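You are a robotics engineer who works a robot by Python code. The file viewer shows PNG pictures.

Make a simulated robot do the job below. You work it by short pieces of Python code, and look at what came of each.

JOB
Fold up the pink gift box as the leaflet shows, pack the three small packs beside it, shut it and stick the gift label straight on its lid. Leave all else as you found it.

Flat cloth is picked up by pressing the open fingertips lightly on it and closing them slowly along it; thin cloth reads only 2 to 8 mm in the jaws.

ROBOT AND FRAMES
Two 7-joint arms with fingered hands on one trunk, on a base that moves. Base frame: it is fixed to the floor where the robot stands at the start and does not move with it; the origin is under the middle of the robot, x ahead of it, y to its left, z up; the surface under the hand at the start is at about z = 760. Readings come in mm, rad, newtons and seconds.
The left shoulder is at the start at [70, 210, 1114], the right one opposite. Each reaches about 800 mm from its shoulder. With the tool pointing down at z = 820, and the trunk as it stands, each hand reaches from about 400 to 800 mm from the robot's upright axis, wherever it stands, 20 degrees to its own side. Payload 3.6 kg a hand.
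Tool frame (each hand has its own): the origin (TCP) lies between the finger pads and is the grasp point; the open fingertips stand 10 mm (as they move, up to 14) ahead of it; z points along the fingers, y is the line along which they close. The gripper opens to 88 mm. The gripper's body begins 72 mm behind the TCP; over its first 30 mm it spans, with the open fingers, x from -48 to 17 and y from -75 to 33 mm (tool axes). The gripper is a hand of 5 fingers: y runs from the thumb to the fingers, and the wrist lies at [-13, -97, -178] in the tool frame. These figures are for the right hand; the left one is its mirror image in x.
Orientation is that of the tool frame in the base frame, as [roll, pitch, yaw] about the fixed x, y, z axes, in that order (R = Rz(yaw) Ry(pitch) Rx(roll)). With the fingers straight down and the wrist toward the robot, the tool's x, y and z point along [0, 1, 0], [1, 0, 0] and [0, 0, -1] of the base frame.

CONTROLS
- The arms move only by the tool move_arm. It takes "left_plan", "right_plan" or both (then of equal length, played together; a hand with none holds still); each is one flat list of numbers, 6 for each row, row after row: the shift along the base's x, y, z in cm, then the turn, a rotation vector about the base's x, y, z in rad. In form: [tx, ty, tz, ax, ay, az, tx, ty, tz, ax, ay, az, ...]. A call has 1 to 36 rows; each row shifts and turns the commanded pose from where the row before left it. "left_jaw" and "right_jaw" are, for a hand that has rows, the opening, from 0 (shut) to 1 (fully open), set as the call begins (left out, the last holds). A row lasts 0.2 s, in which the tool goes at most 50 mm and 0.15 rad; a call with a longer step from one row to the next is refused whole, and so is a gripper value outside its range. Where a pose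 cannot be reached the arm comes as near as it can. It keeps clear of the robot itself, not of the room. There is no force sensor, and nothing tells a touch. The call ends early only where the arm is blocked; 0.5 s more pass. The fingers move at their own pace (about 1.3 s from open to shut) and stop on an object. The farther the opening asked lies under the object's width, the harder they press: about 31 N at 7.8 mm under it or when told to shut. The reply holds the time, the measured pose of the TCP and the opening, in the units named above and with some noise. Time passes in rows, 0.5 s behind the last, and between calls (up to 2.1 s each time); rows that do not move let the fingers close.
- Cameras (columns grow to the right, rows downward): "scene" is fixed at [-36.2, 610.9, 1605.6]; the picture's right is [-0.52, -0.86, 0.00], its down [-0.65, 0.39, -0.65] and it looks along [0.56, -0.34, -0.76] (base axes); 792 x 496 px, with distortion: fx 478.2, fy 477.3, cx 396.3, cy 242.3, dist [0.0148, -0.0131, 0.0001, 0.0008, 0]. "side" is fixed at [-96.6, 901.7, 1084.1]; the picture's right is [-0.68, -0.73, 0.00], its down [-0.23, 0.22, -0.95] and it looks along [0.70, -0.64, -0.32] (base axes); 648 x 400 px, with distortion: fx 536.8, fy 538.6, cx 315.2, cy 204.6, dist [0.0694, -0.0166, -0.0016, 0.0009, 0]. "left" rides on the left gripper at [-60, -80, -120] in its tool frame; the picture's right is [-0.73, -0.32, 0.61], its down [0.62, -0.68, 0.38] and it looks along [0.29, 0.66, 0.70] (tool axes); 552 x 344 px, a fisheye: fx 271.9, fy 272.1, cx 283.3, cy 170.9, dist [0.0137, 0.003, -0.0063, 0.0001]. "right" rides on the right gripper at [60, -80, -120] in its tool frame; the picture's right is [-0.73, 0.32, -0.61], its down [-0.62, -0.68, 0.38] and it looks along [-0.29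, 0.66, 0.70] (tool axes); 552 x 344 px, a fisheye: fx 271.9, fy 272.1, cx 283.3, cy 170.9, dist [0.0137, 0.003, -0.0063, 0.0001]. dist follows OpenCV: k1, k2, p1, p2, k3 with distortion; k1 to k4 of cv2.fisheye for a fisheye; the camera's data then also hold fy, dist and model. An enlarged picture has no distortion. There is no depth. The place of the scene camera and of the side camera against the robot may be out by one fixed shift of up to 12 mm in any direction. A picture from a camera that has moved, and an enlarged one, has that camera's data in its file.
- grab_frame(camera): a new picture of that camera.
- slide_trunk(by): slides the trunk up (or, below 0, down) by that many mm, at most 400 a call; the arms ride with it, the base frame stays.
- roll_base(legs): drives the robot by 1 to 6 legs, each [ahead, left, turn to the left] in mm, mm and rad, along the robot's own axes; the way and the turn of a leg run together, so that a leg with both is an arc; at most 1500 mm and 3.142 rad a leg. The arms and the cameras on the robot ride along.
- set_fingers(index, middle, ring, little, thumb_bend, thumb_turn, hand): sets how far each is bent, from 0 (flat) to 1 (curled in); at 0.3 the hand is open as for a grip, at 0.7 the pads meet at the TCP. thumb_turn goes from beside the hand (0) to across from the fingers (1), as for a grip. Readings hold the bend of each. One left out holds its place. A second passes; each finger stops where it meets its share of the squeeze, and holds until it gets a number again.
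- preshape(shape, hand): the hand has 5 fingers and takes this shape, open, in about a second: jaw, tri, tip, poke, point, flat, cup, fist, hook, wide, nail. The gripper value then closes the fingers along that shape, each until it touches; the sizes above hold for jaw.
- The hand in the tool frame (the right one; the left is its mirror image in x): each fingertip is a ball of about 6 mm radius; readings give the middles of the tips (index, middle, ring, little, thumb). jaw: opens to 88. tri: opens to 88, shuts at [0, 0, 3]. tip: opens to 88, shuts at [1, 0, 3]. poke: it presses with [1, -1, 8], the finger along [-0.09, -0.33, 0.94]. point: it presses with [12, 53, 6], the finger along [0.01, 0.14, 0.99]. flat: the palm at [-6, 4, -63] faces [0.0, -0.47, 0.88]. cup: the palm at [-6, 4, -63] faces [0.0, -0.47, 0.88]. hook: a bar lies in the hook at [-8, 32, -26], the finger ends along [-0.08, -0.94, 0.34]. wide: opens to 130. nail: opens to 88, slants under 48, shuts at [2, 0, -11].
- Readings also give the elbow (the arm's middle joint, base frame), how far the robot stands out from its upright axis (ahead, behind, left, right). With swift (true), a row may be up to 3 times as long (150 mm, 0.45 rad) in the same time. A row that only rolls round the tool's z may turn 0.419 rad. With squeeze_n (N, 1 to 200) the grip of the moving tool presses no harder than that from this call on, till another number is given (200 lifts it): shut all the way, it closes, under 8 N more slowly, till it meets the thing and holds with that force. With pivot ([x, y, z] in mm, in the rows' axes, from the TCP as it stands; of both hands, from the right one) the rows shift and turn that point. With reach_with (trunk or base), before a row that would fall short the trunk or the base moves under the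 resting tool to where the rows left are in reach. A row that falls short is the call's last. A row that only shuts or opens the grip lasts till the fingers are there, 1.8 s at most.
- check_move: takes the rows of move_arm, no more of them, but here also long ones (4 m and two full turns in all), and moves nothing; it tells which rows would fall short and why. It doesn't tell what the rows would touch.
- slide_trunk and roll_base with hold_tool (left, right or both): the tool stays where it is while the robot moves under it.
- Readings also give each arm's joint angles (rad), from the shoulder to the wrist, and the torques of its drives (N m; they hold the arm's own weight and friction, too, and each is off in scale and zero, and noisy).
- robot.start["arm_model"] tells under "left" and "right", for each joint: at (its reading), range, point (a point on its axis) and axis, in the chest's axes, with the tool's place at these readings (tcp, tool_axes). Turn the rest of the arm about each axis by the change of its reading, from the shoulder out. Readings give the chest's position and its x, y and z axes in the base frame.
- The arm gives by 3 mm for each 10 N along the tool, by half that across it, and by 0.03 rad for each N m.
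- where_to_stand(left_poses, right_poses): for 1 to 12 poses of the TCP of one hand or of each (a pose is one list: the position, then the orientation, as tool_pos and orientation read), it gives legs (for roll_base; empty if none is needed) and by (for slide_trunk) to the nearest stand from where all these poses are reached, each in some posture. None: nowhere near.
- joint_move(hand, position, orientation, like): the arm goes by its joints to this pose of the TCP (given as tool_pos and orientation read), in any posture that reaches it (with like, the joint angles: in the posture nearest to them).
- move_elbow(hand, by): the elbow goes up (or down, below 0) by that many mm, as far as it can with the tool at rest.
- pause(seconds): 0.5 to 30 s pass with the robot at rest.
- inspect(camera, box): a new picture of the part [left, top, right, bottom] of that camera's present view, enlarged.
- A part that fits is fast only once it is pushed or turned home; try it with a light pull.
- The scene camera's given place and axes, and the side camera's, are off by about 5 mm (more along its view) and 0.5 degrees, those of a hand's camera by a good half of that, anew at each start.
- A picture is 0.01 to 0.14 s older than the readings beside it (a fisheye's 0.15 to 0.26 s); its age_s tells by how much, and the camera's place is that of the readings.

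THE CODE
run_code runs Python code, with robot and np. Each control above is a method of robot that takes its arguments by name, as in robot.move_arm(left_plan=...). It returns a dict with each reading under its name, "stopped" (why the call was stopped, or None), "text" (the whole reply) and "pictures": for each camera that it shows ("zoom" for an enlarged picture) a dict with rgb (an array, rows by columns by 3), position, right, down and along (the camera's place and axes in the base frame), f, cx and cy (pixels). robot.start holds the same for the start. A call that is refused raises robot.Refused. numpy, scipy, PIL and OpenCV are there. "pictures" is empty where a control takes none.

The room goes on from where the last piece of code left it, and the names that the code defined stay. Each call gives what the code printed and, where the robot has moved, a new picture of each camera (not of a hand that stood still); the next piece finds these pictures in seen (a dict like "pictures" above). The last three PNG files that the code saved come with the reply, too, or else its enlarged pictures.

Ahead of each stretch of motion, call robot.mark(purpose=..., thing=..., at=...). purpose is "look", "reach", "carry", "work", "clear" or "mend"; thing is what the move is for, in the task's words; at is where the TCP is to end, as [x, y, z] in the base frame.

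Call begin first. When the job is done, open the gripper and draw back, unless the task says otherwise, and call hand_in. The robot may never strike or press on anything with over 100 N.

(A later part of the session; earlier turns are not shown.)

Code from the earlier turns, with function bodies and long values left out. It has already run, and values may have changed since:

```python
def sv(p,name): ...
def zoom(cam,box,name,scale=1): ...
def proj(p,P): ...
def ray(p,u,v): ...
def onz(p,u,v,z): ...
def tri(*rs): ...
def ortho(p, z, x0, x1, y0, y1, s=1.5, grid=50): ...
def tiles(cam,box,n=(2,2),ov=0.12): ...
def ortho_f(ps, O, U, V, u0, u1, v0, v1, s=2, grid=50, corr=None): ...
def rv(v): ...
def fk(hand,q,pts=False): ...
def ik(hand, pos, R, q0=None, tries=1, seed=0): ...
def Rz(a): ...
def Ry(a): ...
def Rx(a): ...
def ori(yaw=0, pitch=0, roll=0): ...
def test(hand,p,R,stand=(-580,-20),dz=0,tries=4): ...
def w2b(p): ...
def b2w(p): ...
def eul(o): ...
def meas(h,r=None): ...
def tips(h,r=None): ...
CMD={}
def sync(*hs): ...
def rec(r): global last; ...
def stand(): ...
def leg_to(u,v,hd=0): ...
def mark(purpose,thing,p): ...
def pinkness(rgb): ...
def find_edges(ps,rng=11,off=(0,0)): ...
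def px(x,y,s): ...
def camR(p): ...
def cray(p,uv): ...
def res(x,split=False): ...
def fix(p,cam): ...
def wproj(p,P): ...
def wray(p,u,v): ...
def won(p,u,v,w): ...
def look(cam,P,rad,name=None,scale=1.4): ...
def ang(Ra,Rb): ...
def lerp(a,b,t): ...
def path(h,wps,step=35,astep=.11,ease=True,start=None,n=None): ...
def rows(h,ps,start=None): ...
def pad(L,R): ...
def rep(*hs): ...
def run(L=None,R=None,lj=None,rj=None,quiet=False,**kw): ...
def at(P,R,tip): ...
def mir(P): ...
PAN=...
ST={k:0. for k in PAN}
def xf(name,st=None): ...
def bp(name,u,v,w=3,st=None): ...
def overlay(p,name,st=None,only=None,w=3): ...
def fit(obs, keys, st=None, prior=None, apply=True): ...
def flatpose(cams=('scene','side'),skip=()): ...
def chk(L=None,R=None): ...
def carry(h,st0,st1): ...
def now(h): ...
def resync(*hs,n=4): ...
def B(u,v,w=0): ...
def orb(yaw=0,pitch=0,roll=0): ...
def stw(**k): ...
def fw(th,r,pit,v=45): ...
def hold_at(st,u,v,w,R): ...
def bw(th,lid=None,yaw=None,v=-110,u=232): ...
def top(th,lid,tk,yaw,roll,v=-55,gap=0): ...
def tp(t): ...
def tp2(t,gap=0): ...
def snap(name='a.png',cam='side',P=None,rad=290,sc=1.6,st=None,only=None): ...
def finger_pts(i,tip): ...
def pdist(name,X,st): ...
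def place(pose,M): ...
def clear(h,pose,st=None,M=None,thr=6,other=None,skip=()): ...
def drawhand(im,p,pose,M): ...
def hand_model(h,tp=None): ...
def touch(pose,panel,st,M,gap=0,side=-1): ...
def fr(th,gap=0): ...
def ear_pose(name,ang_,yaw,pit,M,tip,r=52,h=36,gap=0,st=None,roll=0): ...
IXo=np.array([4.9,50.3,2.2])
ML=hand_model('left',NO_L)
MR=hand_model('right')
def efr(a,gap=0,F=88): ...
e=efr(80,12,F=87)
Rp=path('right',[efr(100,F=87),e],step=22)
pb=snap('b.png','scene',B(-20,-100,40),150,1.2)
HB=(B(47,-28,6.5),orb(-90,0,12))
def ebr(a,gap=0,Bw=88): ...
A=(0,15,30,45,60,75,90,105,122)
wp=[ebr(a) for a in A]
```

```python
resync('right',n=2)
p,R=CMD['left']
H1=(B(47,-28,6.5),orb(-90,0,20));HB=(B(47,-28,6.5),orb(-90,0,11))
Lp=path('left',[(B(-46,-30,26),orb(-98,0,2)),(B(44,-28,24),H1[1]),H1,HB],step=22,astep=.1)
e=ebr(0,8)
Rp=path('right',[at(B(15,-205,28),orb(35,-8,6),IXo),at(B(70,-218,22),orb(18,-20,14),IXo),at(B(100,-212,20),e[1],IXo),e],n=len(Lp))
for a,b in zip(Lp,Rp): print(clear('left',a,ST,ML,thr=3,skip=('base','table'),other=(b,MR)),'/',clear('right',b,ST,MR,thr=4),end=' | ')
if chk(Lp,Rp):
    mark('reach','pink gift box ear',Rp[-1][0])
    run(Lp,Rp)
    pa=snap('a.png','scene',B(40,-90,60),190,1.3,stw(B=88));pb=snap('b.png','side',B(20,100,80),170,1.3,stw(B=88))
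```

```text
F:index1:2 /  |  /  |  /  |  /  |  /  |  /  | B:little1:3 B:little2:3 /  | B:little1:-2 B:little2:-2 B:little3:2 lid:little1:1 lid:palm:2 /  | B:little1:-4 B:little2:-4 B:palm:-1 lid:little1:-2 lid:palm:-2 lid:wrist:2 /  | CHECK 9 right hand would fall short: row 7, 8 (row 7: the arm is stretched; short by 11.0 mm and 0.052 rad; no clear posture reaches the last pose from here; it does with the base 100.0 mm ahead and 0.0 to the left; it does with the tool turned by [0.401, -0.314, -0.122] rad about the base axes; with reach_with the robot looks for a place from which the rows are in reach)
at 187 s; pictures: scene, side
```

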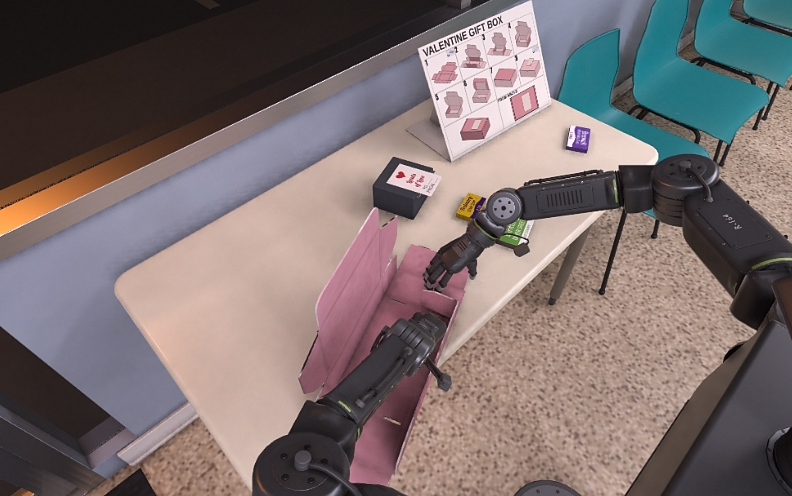

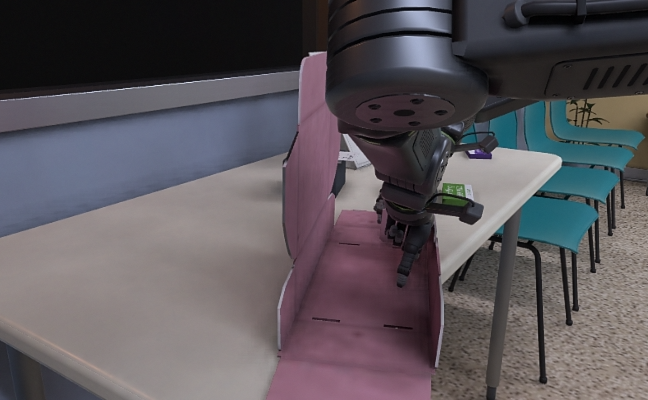

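```python
def ebr(a,gap=0,Bw=88):
    return ear_pose('eBR',a,np.interp(a,[0,60,122],[6,26,52]),np.interp(a,[0,50,100],[-14,-12,2]),MR,IXo,r=np.interp(a,[0,122],[65,58]),h=np.interp(a,[0,100],[16,22]),gap=gap,st=stw(B=Bw),roll=np.interp(a,[0,70,122],[8,12,3]))
A=(0,15,30,60,90,125);wp=[ebr(a) for a in A]
for a,b in zip(A,wp): print(a,clear('right',b,stw(B=88,eBR=a),MR,other=(HB,ML),thr=6))
e=ebr(0,6)
Rp=path('right',[at(B(15,-205,28),orb(30,-6,5),IXo),at(B(70,-216,22),orb(10,-12,8),IXo),at(B(98,-210,20),e[1],IXo),e],n=len(Lp))
for a,b in zip(Lp,Rp): print(clear('right',b,ST,MR,thr=4),end=' | ')
if chk(Lp,Rp):
    mark('reach','pink gift box ear',Rp[-1][0])
    run(Lp,Rp)
    pa=snap('a.png','scene',B(40,-90,60),190,1.3,stw(B=88));pb=snap('b.png','side',B(20,100,80),170,1.3,stw(B=88))
```

```text
0 eBR:index1:0 eBR:index2:4 eBR:index3:6 table:middle3:6
15 eBR:index1:0 eBR:index2:3 eBR:index3:3 SR:middle3:4 PR:middle3:4 IR:middle3:6
30 eBR:index1:0 eBR:index3:0 eBR:index2:1 SR:middle3:6
60 eBR:index3:0 eBR:index2:1 eBR:index1:4
90 eBR:index3:0 eBR:index2:1
125 eBR:middle2:0 eBR:middle3:1 eBR:ring2:3 HAND index3-index2:12
 |  |  |  |  |  |  |  |  | CHECK 9 every row is in reach
left pos [-55.9  19.5   9.4] err [-0.9 -1.   2.9] aerr [ 0.  -0.4 -0.2] w 85.8 q [ 1.57  0.39 -2.1   1.45  1.43 -0.38 -0.02] tq [9.63, 1.09, 1.51, -1.6, -0.3, -0.58, -0.15]
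   tips(tool) [[0.0, 48.5, 2.0], [7.8, -2.9, -39.9], [21.4, -6.2, -45.6], [30.4, -7.1, -51.3], [-1.4, -52.0, 0.5]] bend [0.3, 0.93, 0.95, 0.96, 0.3, 0.97]
   tips(W) [[-36.0, -24.8, 7.6], [-57.3, 22.2, 50.1], [-47.4, 30.1, 58.3], [-40.8, 34.0, 65.7], [-78.0, 66.6, 8.5]]
right pos [  18.9 -132.1   30.1] err [ 1.8 -2.   1.3] aerr [ 0.3 -0.  -0.2] w 81.9 q [ 1.53  0.34 -2.02  0.84  2.07 -0.82 -0.14] tq [15.81, -1.07, 4.15, -2.09, 0.15, 0.47, 0.07]
   tips(tool) [[5.3, 48.1, 3.2], [-9.2, 50.1, 2.3], [-23.6, 50.8, -0.4], [-35.8, 48.5, -15.6], [1.3, -50.7, 1.5]] bend [0.31, 0.3, 0.3, 0.3, 0.34, 0.97]
   tips(W) [[55.1, -102.9, 16.4], [64.1, -114.3, 14.7], [72.5, -126.3, 15.1], [80.8, -138.0, 28.5], [-24.0, -157.0, 40.9]]
at 193 s; pictures: scene, right, left, side, a.png, b.png
```

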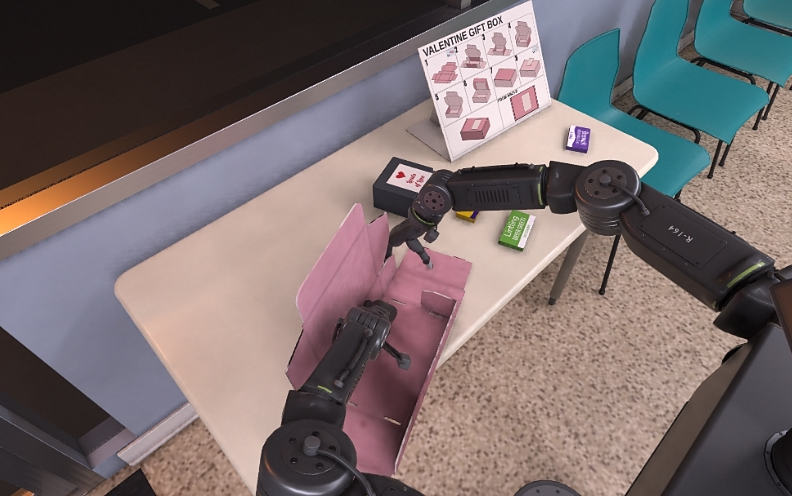

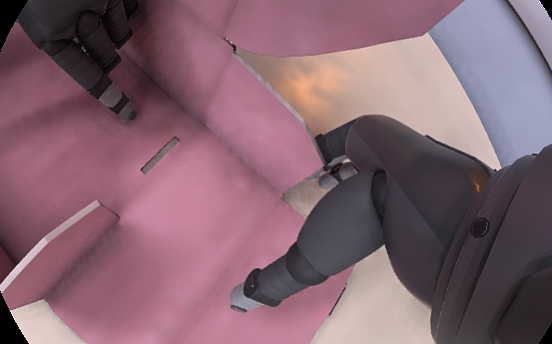

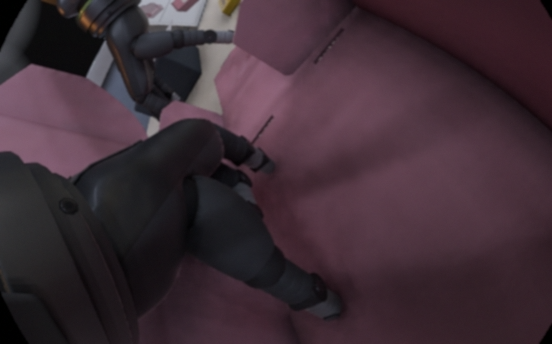

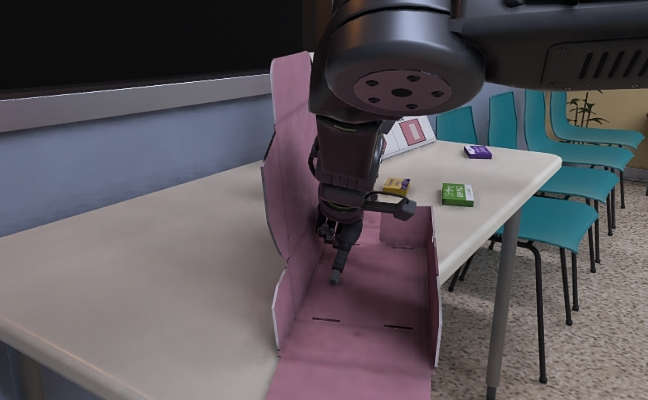

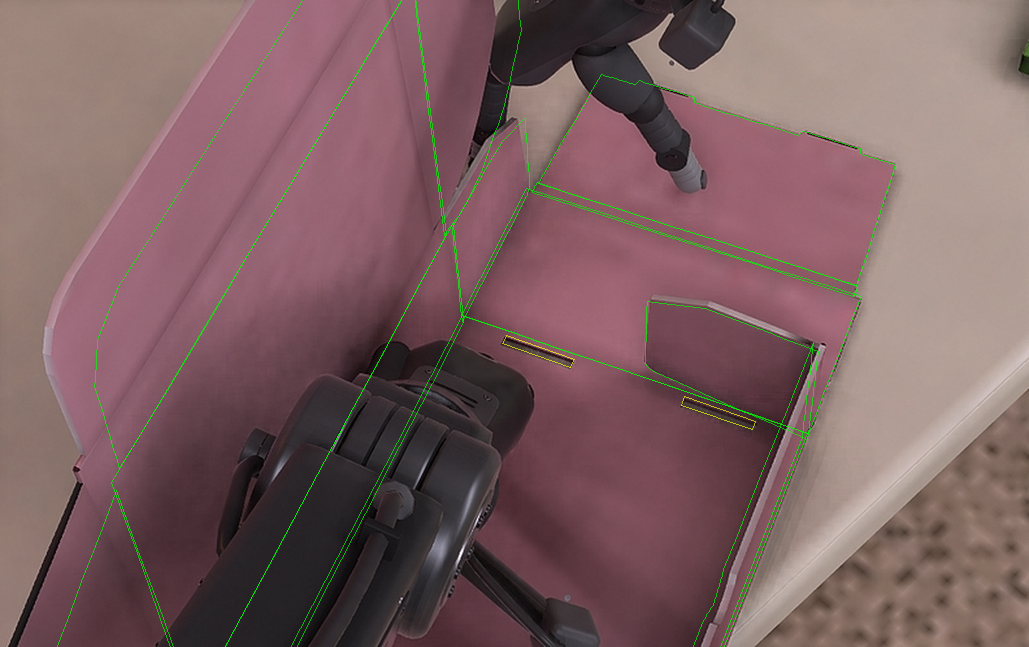

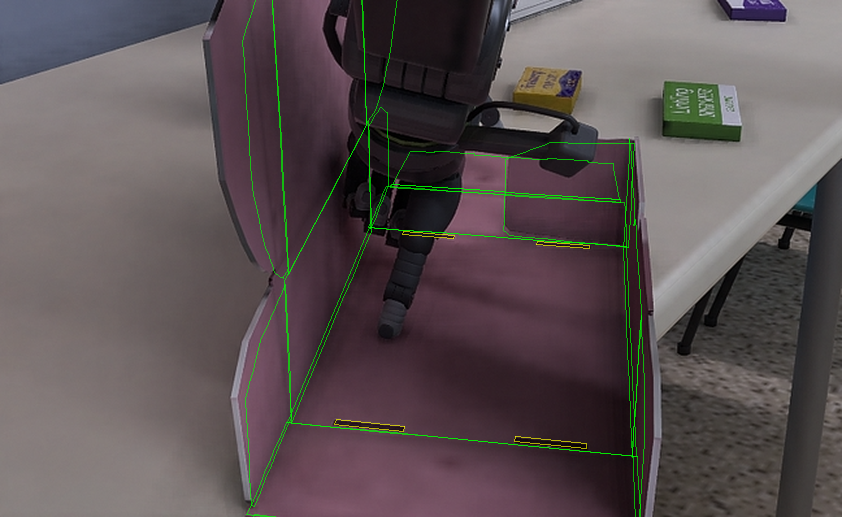

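```python
ST['F']=87.5
Rp=path('right',[ebr(a,Bw=85) for a in (0,12,25,38,50,62,75,88,100,113,126)],step=13)
p,R=CMD['left']
Lp=[(p,R)]*5+path('left',[(p,orb(-90,0,15))],n=3)
mark('work','pink gift box ear',Rp[-1][0])
run(Lp,Rp,quiet=True)
pa=snap('a.png','scene',B(30,-100,40),150,1.2,stw(B=88,eBR=126))
Rp=path('right',[ebr(100),ebr(80,14)],step=22)
Lp=path('left',[(p,orb(-90,0,21))],n=len(Rp))
mark('clear','pink gift box ear',Rp[-1][0])
run(Lp,Rp)
ST.update(B=90,eBR=88)
pb=snap('b.png','scene',B(20,-90,90),220,1.4);pc=snap('c.png','side',B(20,100,80),170,1.3)
```

```text
left pos [-54.4  18.1  10.9] err [ 0.6 -2.4  4.4] aerr [-0.3 -0.4 -0.3] w 73.7 q [ 1.53  0.43 -2.04  1.56  0.89 -0.48  0.35] tq [7.47, 1.48, 1.05, 0.26, 0.25, -0.88, 0.09]
   tips(tool) [[0.8, 43.3, 3.0], [7.8, -2.9, -39.9], [21.4, -6.2, -45.6], [31.4, -6.7, -52.1], [-0.9, -47.5, 0.8]] bend [0.35, 0.93, 0.95, 0.96, 0.38, 1.0]
   tips(W) [[-35.3, -20.8, 8.8], [-62.2, 18.2, 50.9], [-53.9, 25.5, 61.1], [-47.7, 28.9, 70.8], [-73.9, 61.4, 9.5]]
right pos [ -45.4 -148.4   27.7] err [ 0.3 -2.3  0.6] aerr [ 0.2  0.2 -0.1] w 82.5 q [ 1.45  0.62 -1.83  1.19  2.14 -0.82 -0.68] tq [15.03, -0.64, 5.69, -1.55, 0.41, 0.25, -0.01]
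   tips(tool) [[5.1, 48.6, 1.8], [-8.8, 51.6, 3.5], [-23.6, 50.8, -0.4], [-35.8, 48.5, -15.6], [1.3, -50.7, 1.5]] bend [0.3, 0.3, 0.3, 0.3, 0.34, 0.97]
   tips(W) [[-25.0, -104.1, 24.0], [-12.1, -108.6, 19.6], [0.6, -117.1, 20.7], [12.5, -126.1, 33.5], [-72.9, -191.0, 29.6]]
at 201 s; pictures: scene, right, left, side, a.png, b.png, c.png
```

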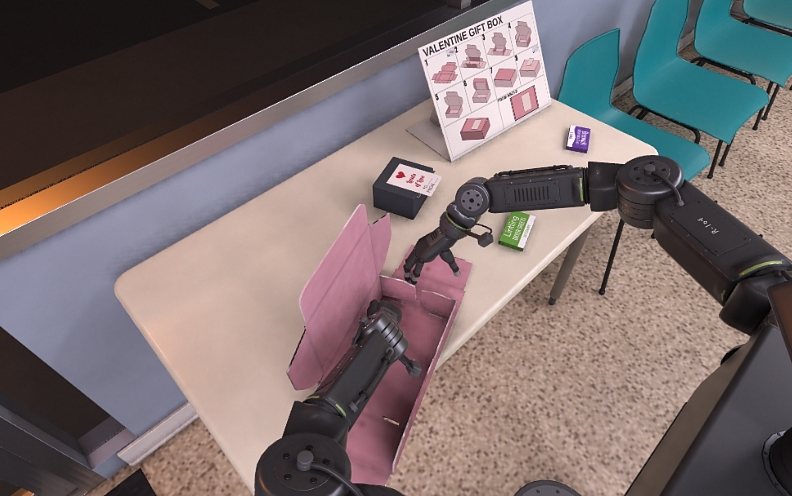

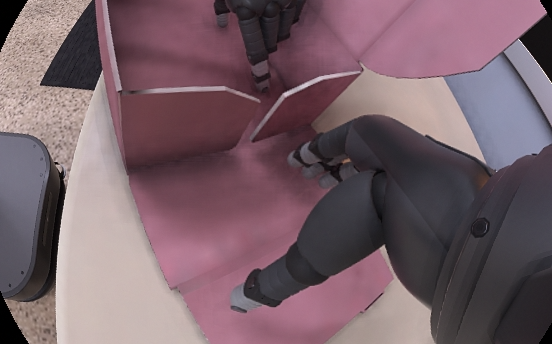

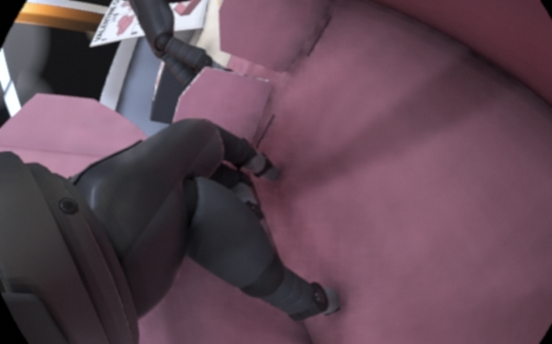

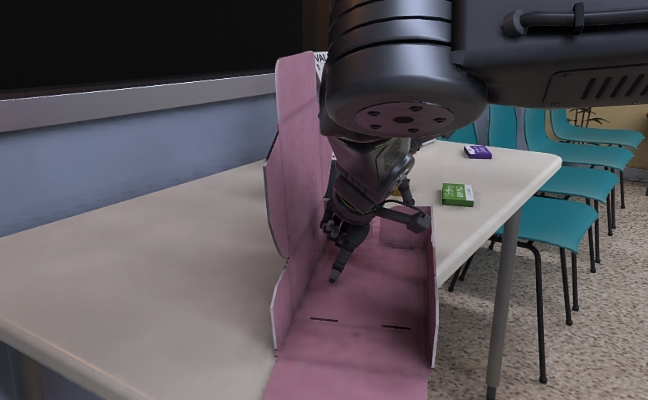

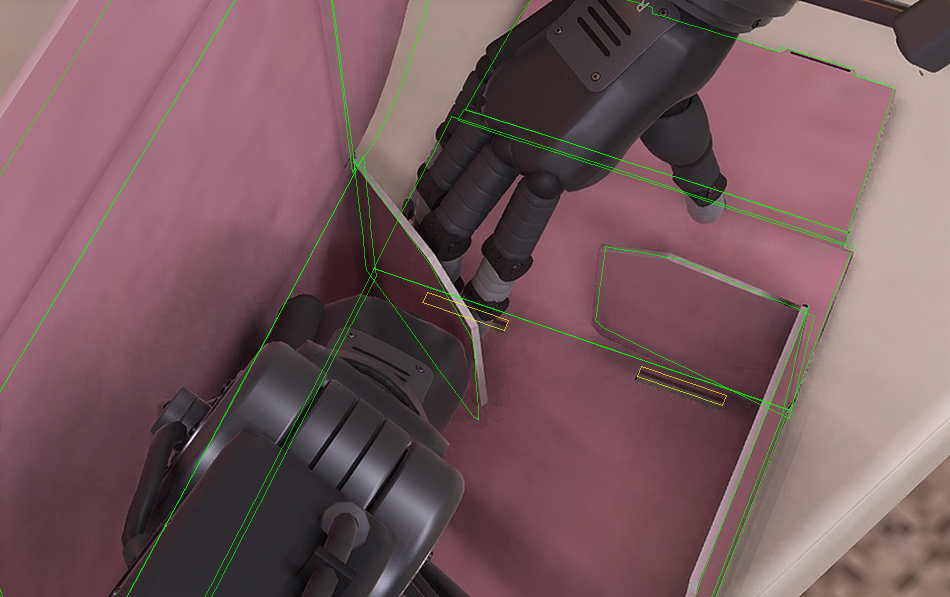

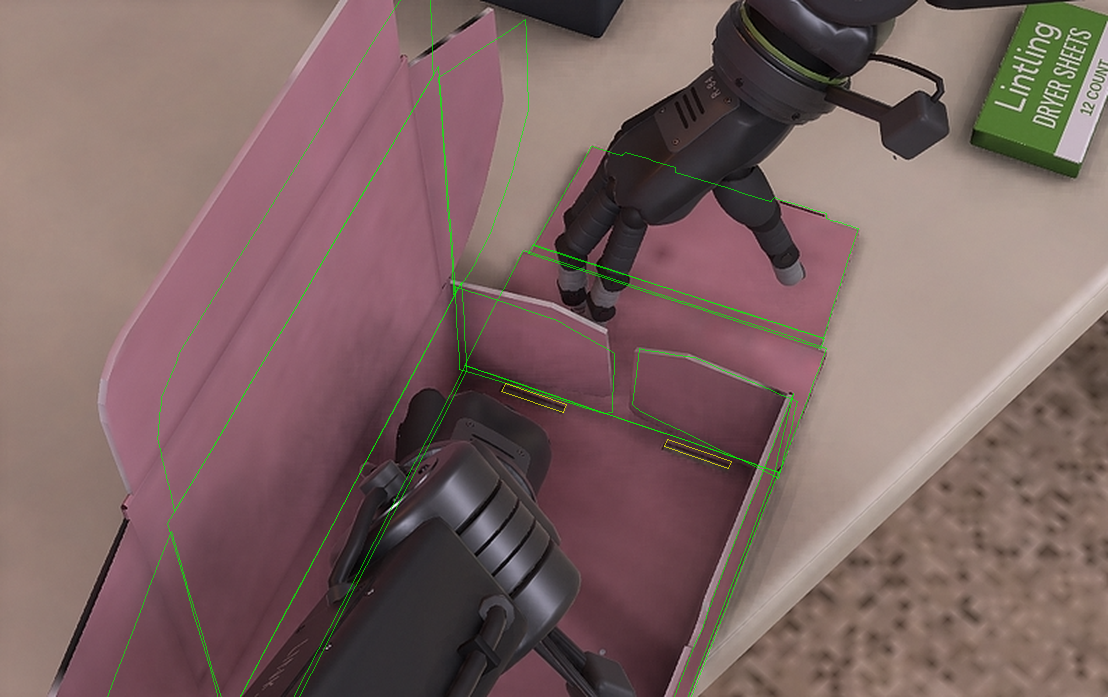

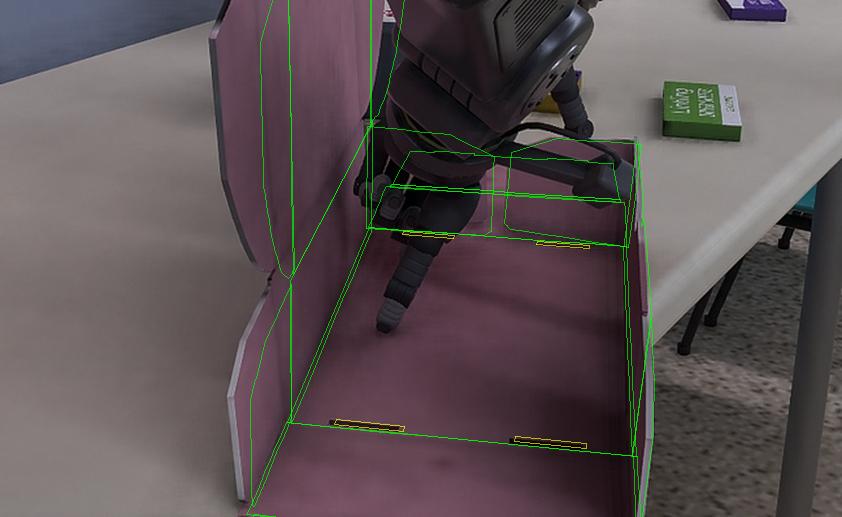

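```python
ST.update(u=-108,v=27.5,B=85,eBR=86,F=88)
resync('right',n=2);CMD['left']=(CMD['left'][0],CMD['left'][1])
IXl=np.array([-0.5,49,2.])
HR=(B(-6,8,6.8),orb(66,1,0))
def efl(a,gap=0,F=90):
    return ear_pose('eFL',a,np.interp(a,[0,40,90,126],[-38,-48,-75,-88]),4,ML,IXl,r=np.interp(a,[0,126],[62,58]),h=np.interp(a,[0,50],[22,24]),gap=gap,st=stw(F=F))
for a in (0,30,60,90,126): print(a,clear('left',efl(a),stw(F=90,eFL=a),ML,other=(HR,MR)))
print(clear('right',HR,stw(eFL=126,eBL=126,B=91),MR,thr=12,skip=('base','table')))
p,R=CMD['left'];e=efl(0,12,F=88)
Lp=path('left',[(B(30,-15,60),orb(-88,0,14)),(B(-10,60,105),orb(-75,0,4)),(B(-95,175,100),orb(-48,2,0)),(e[0]+[-5,0,45],e[1]),e],step=40)
p,R=CMD['right']
Rp=[(p,R)]+path('right',[(p+[-5,-10,50],orb(48,-4,4)),(B(5,-130,100),orb(58,0,0)),(B(-4,-5,95),orb(65,1,0)),(B(-6,8,22),HR[1]),HR],n=len(Lp)+1)
L2,R2=pad(Lp,Rp)
for a,b in zip(L2,R2): print(clear('left',a,ST,ML,thr=5,skip=('base','table'),other=(b,MR)),'/',clear('right',b,ST,MR,thr=5,skip=('base','table')),end=' | ')
ok=chk(Lp+path('left',[efl(a) for a in (0,30,60,90,126)],start=e),Rp)
```

```text
0 eFL:index3:0 eFL:index2:1
30 eFL:index3:0 eFL:index2:1
60 eFL:index3:0 eFL:index2:0
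90 eFL:index2:0 eFL:index3:0 eFL:index1:6
126 eFL:index2:0 eFL:index3:1 eFL:index1:4

 /  |  /  |  /  |  /  |  /  |  /  |  /  |  /  |  /  |  /  |  /  |  /  |  /  |  /  |  /  | CHECK 23 left hand would fall short: row 9, 10, 11 (row 9: joint 4 at its end (1 is at the shoulder); short by 7.0 mm and 0.017 rad; another posture of the arm reaches the last pose; with reach_with the robot looks for a place from which the rows are in reach)
at 204 s; pictures: scene, side
```

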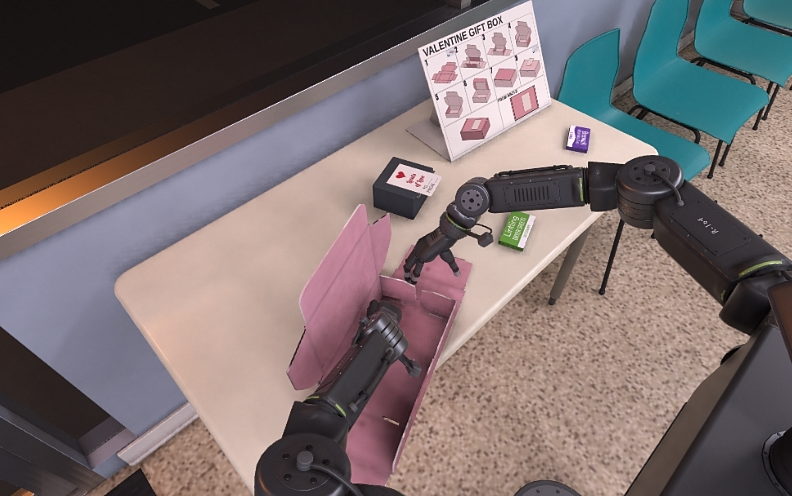

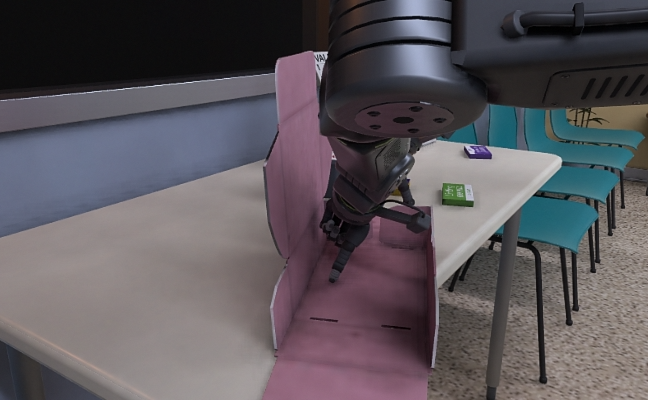

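```python
def efl(a,gap=0,F=90):
    return ear_pose('eFL',a,np.interp(a,[0,40,90,126],[-66,-66,-80,-88]),3,ML,IXl,r=np.interp(a,[0,126],[63,58]),h=np.interp(a,[0,50],[22,24]),gap=gap,st=stw(F=F))
for a in (0,30,60,90,126): print(a,clear('left',efl(a),stw(F=90,eFL=a),ML,other=(HR,MR)))
e=efl(0,10,F=88)
Lp=path('left',[(B(30,-15,45),orb(-88,0,14)),(B(5,110,50),orb(-80,0,4)),at(B(-40,210,35),orb(-72,2,0),IXl),at(B(-95,214,28),e[1],IXl),e],step=36)
Rp=[(p,R)]+path('right',[(p+[-5,-10,50],orb(48,-4,4)),(B(5,-130,100),orb(58,0,0)),(B(-4,-5,95),orb(65,1,0)),(B(-6,8,22),HR[1]),HR],n=len(Lp))
L2,R2=pad(Lp,Rp)
for a,b in zip(L2,R2): print(clear('left',a,ST,ML,thr=5,skip=('base','table'),other=(b,MR)),'/',clear('right',b,ST,MR,thr=5,skip=('base','table')),end=' | ')
if chk(Lp+path('left',[efl(a) for a in (0,30,60,90,126)],start=e),Rp):
    mark('reach','pink gift box ear',e[0])
    run(Lp,Rp)
    pa=snap('a.png','scene',B(0,60,50),230,1.3);pb=snap('b.png','right',B(-20,120,30),130,1.4)
```

```text
0 eFL:index3:0 eFL:index2:0 eFL:index1:4
30 eFL:index3:0 eFL:index2:1
60 eFL:index3:0 eFL:index2:0
90 eFL:index2:0 eFL:index3:0 eFL:index1:5
126 eFL:index2:0 eFL:index3:1 eFL:index1:3
 /  |  /  |  /  |  /  |  /  |  /  |  /  |  /  |  /  |  /  |  /  |  /  |  /  |  /  | CHECK 19 every row is in reach
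left pos [-307.9  186.9   19.6] err [-1.   0.4 -1.2] aerr [-0.3 -0.1 -0.1] w 87.4 q [ 1.4   1.41 -2.11  2.48  0.44 -0.61  0.81] tq [4.41, 0.63, 4.42, 3.15, -0.16, 0.43, 0.05]
   tips(tool) [[-0.3, 48.6, 1.7], [7.8, -2.9, -39.9], [21.4, -6.2, -45.6], [31.4, -6.7, -52.1], [0.2, -49.2, 1.0]] bend [0.31, 0.93, 0.95, 0.96, 0.3, 0.97]
   tips(W) [[-272.1, 154.0, 20.7], [-306.4, 196.2, 59.3], [-300.0, 208.7, 64.7], [-293.9, 216.7, 71.2], [-344.2, 219.9, 15.8]]
right pos [-114.8   33.    11.6] err [2.  0.6 4.8] aerr [ 0.4 -0.3 -0.3] w 81.8 q [ 1.4   0.34 -1.83  1.34  1.99 -0.7  -0.84] tq [8.87, -0.92, 1.88, -0.9, -0.16, -0.34, -0.01]
   tips(tool) [[5.1, 48.6, 1.8], [-10.2, 50.8, 1.7], [-23.6, 50.8, -0.4], [-35.8, 48.5, -15.6], [-0.2, -50.2, 1.4]] bend [0.3, 0.3, 0.3, 0.3, 0.34, 0.97]
   tips(W) [[-119.6, 81.6, 10.9], [-104.3, 83.7, 11.2], [-90.9, 83.6, 13.3], [-78.8, 80.9, 28.5], [-114.9, -17.2, 9.0]]
at 209 s; pictures: scene, right, left, side, a.png, b.png
```

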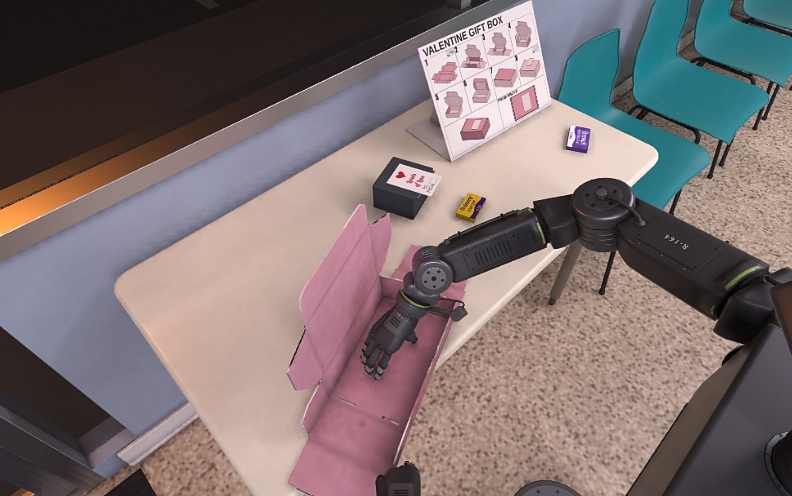

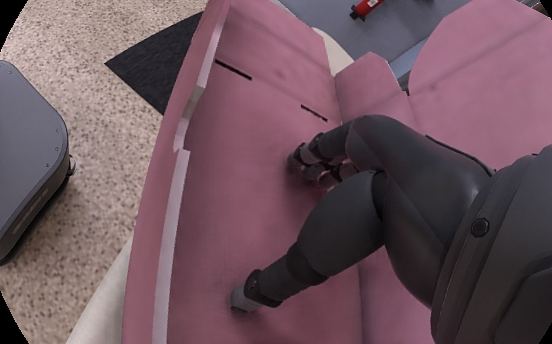

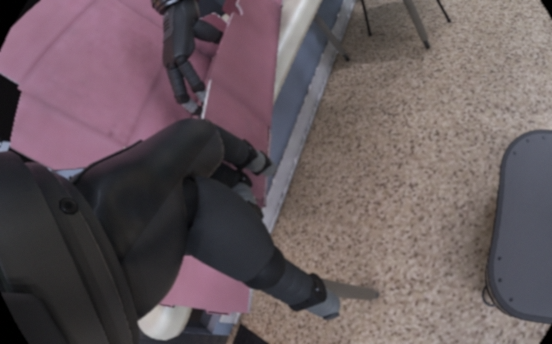

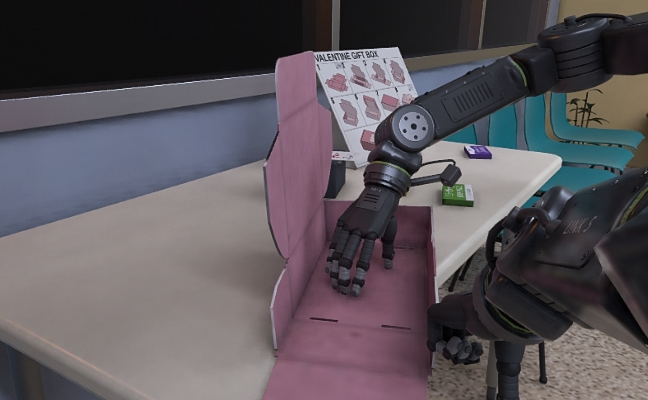

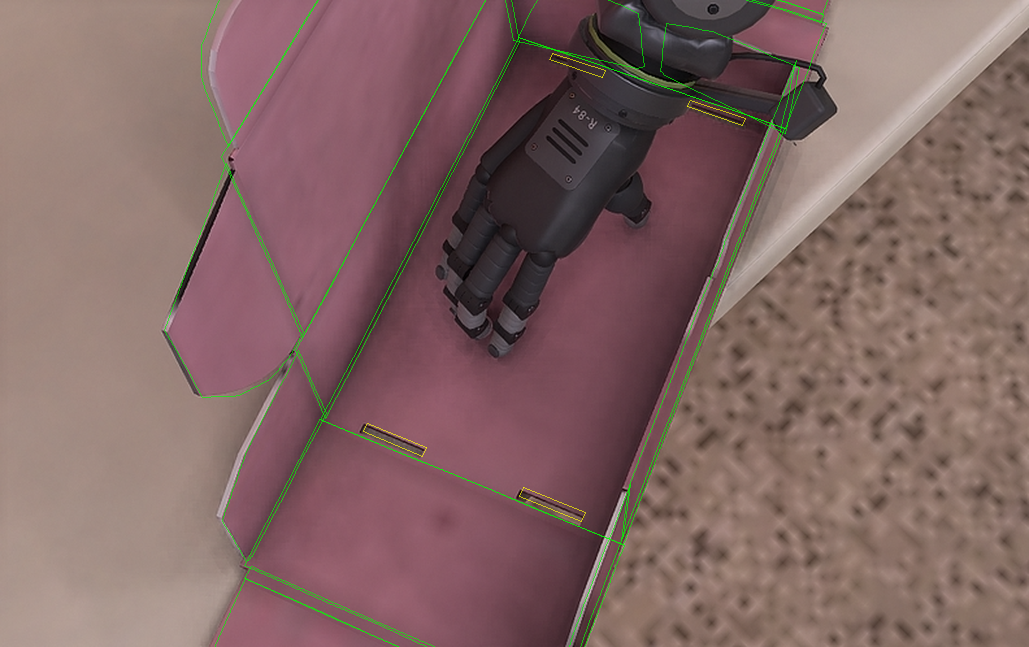

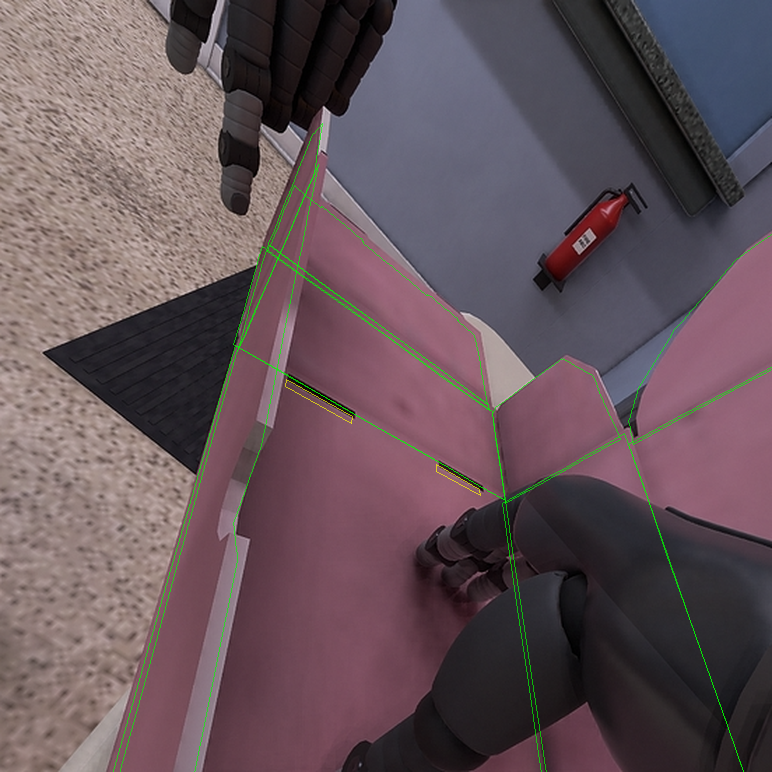

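```python
ST.update(v=28.5,u=-107.5)
Lp=path('left',[efl(a,F=90.5) for a in (0,12,25,38,50)],step=10)
mark('work','pink gift box ear',Lp[-1][0])
run(Lp)
pa=snap('a.png','scene',B(-20,110,40),160,1.2,stw(F=90.5,eFL=50))
```

```text
left pos [-242.4  195.7   22.6] err [ 1.1 -1.6 -0.4] aerr [-0.2  0.2 -0.1] w 88.0 q [ 1.52  1.3  -2.09  2.28  0.79 -0.51  0.55] tq [6.85, -0.3, 5.5, 2.65, -0.17, 0.58, 0.05]
   tips(tool) [[0.2, 49.6, 1.9], [7.8, -2.9, -39.9], [21.4, -6.2, -45.6], [31.4, -6.7, -52.1], [0.2, -49.2, 1.0]] bend [0.3, 0.93, 0.95, 0.96, 0.3, 0.97]
   tips(W) [[-207.1, 160.7, 23.3], [-240.3, 204.8, 62.3], [-233.2, 217.0, 67.8], [-226.8, 224.7, 74.2], [-277.0, 230.5, 19.0]]
at 213 s; pictures: scene, left, side, a.png
```

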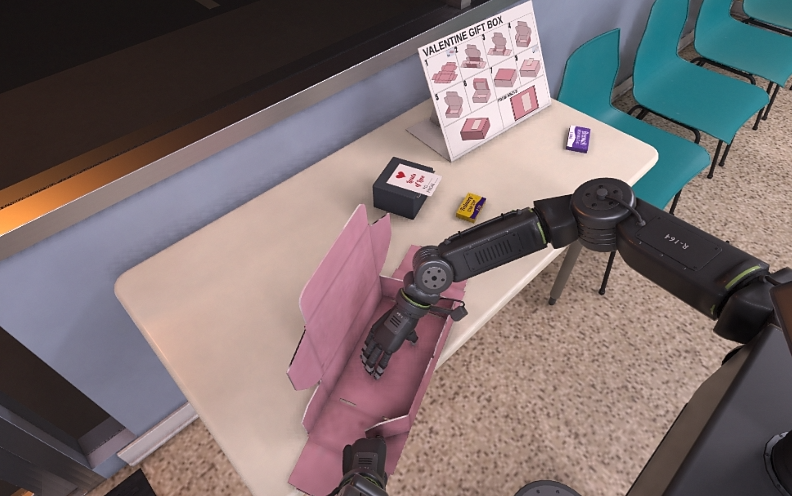

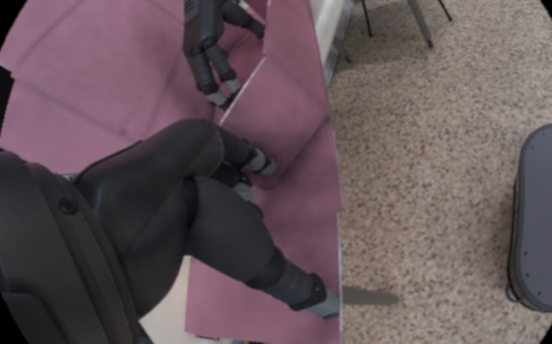

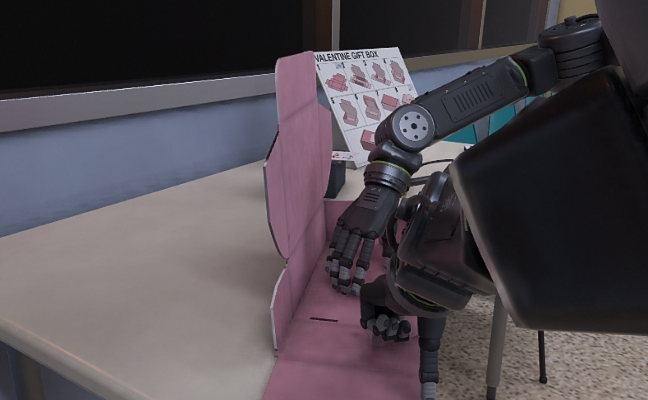

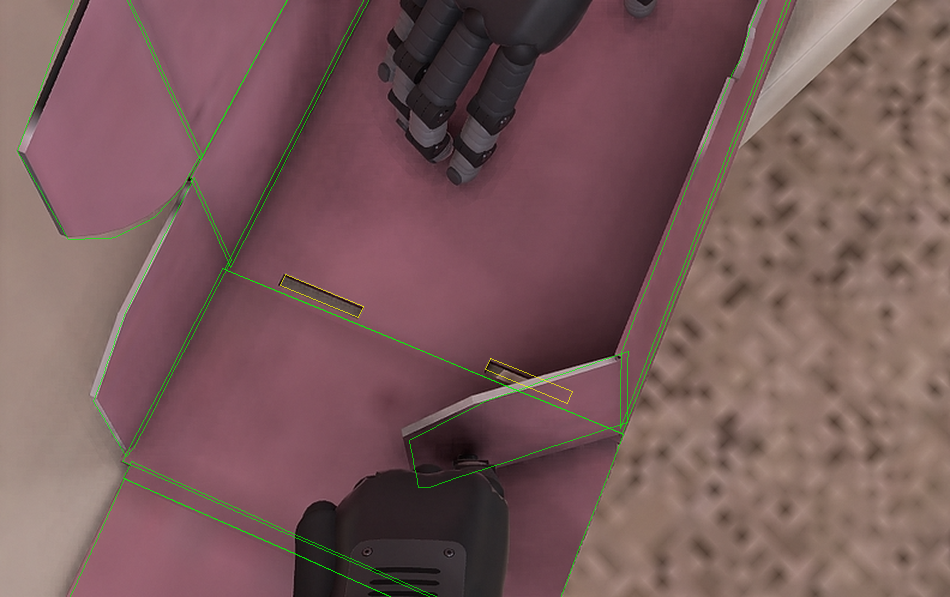

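```python
Lp=path('left',[efl(a,F=91.5) for a in (62,75,88,100,113,126)],step=14)
run(Lp,quiet=True)
pa=snap('a.png','scene',B(-20,110,40),150,1.1,stw(F=91.5,eFL=126))
ST.update(F=91,eFL=88)
def ebl(a,gap=0,Bw=90):
    return ear_pose('eBL',a,np.interp(a,[0,60,126],[-30,-45,-75]),np.interp(a,[0,50,100],[-20,-12,2]),ML,IXl,r=np.interp(a,[0,126],[65,58]),h=np.interp(a,[0,100],[17,22]),gap=gap,st=stw(B=Bw),roll=np.interp(a,[0,70,126],[-10,-10,-2]))
HRm=meas('right');MR=hand_model('right')
for a in (0,30,60,90,126): print(a,clear('left',ebl(a),stw(B=90,eBL=a),ML,other=(HRm,MR)))
e=ebl(0,8,85)
Lp=path('left',[efl(100),efl(80,14),at(B(10,205,28),orb(-60,-6,-4),IXl),at(B(70,220,24),orb(-36,-18,-10),IXl),at(B(102,214,20),e[1],IXl),e],step=30)
for a in Lp[3:]: print(clear('left',a,ST,ML,thr=4),end=' | ')
if chk(Lp+path('left',[ebl(a) for a in (0,30,60,90,126)],start=e)):
    mark('reach','pink gift box ear',e[0])
    run(Lp)
    pb=snap('b.png','right',B(0,120,30),130,1.4)
```

```text
0 eBL:middle1:0 eBL:middle2:0 eBL:index3:2
30 eBL:index3:0 eBL:index2:1 eBL:index1:2
60 eBL:index2:0 eBL:index3:0 eBL:index1:2
90 eBL:index2:0 eBL:index3:1 eBL:index1:4
126 eBL:index3:0 eBL:index2:0 eBL:index1:5
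 |  |  |  |  |  |  |  |  |  | CHECK 23 every row is in reach
left pos [-134.2  243.4   33.4] err [-0.2 -2.  -0. ] aerr [-0.2 -0.2 -0.1] w 79.6 q [ 1.6   1.   -2.    1.74  1.46 -0.82  0.69] tq [11.22, -0.96, 6.02, 0.58, -0.12, 0.34, 0.05]
   tips(tool) [[-0.7, 46.8, 2.9], [7.8, -2.9, -39.9], [21.4, -6.2, -45.6], [31.4, -6.7, -52.1], [0.2, -49.2, 1.0]] bend [0.33, 0.93, 0.95, 0.96, 0.33, 0.97]
   tips(W) [[-91.8, 234.8, 15.3], [-121.9, 256.6, 70.0], [-121.6, 271.2, 74.0], [-118.7, 281.9, 78.4], [-180.2, 251.3, 48.8]]
at 222 s; pictures: scene, left, side, a.png, b.png
```

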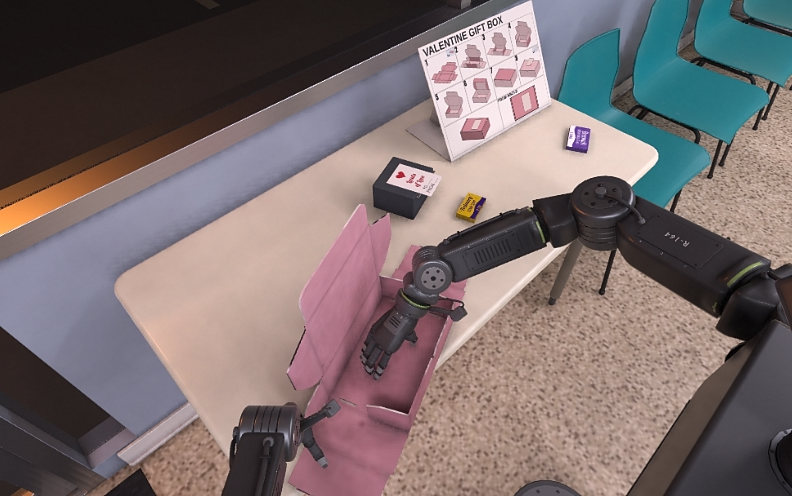

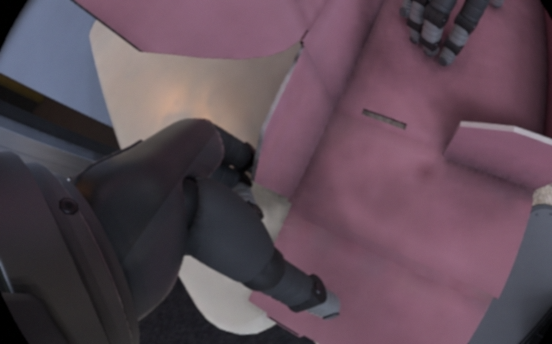

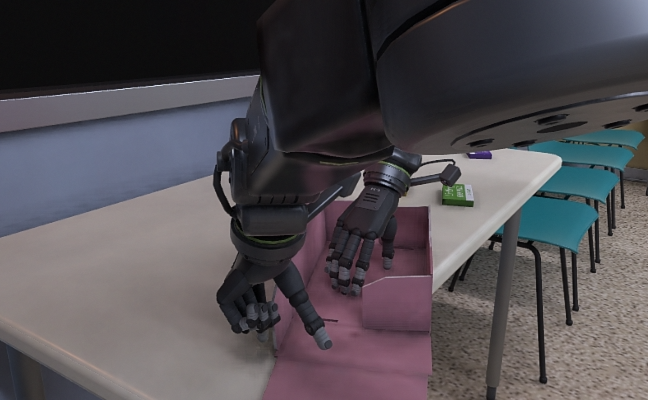

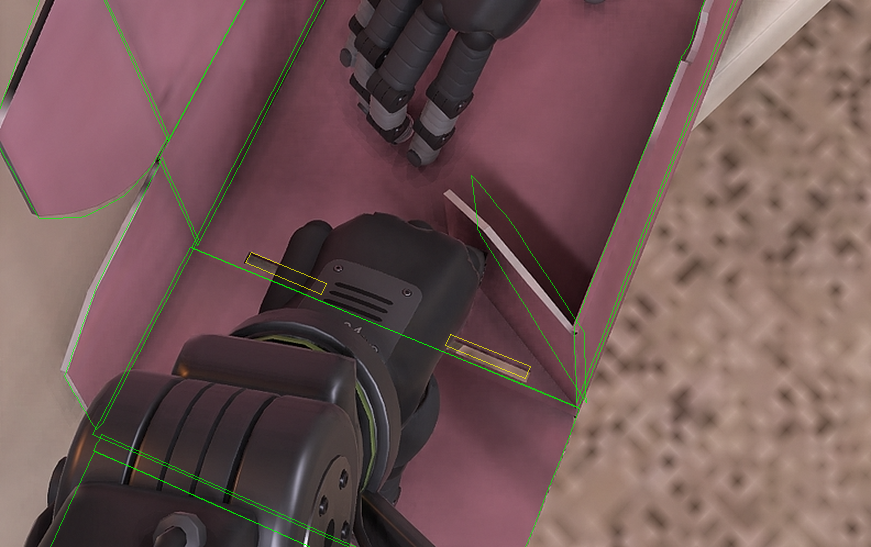

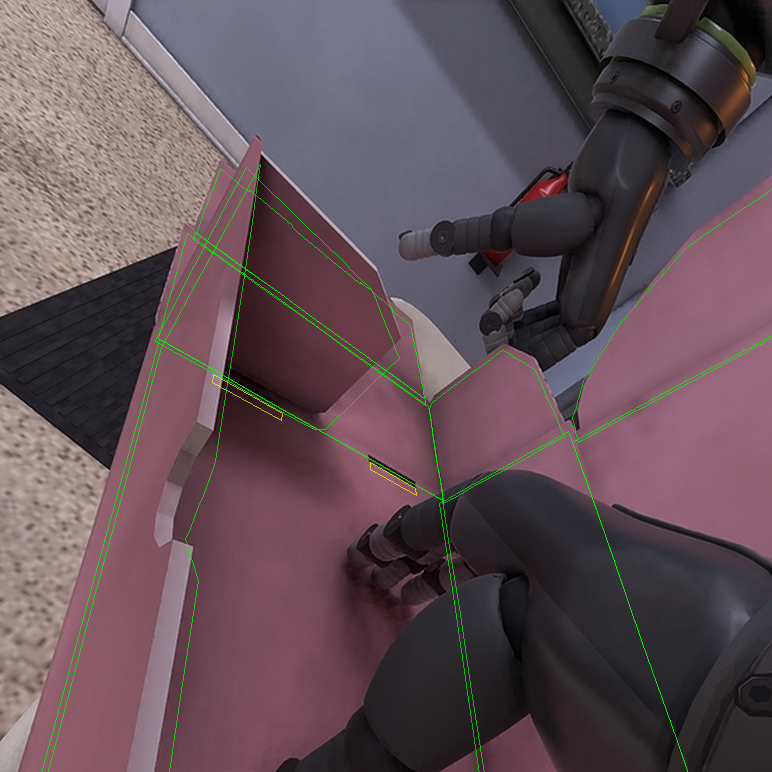

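```python
Lp=path('left',[ebl(a,Bw=b) for a,b in ((0,87),(6,90),(15,90.5),(27,91),(40,91),(52,91),(64,91),(76,91),(88,91),(100,91),(114,91),(128,91))],step=13)
mark('work','pink gift box ear',Lp[-1][0])
run(Lp)
pa=snap('a.png','scene',B(20,110,40),150,1.1,stw(B=91,eBL=128));pb=snap('b.png','right',B(10,110,30),110,1.3,stw(B=91,eBL=128))
```

```text
left pos [-147.7  161.3   21.6] err [-0.3 -0.7  0.2] aerr [-0.1 -0.  -0.1] w 80.2 q [ 1.6   0.94 -2.14  1.87  1.36 -0.36  0.12] tq [11.31, -1.1, 6.19, 0.87, 0.0, 0.73, 0.02]
   tips(tool) [[0.7, 49.3, 0.9], [7.8, -2.9, -39.9], [21.4, -6.2, -45.6], [31.4, -6.7, -52.1], [0.2, -49.2, 1.0]] bend [0.32, 0.93, 0.95, 0.96, 0.33, 0.97]
   tips(W) [[-116.2, 123.4, 22.5], [-143.3, 170.5, 61.1], [-134.8, 181.9, 66.2], [-127.3, 188.9, 72.3], [-178.5, 199.6, 18.8]]
at 227 s; pictures: scene, left, side, a.png, b.png
```

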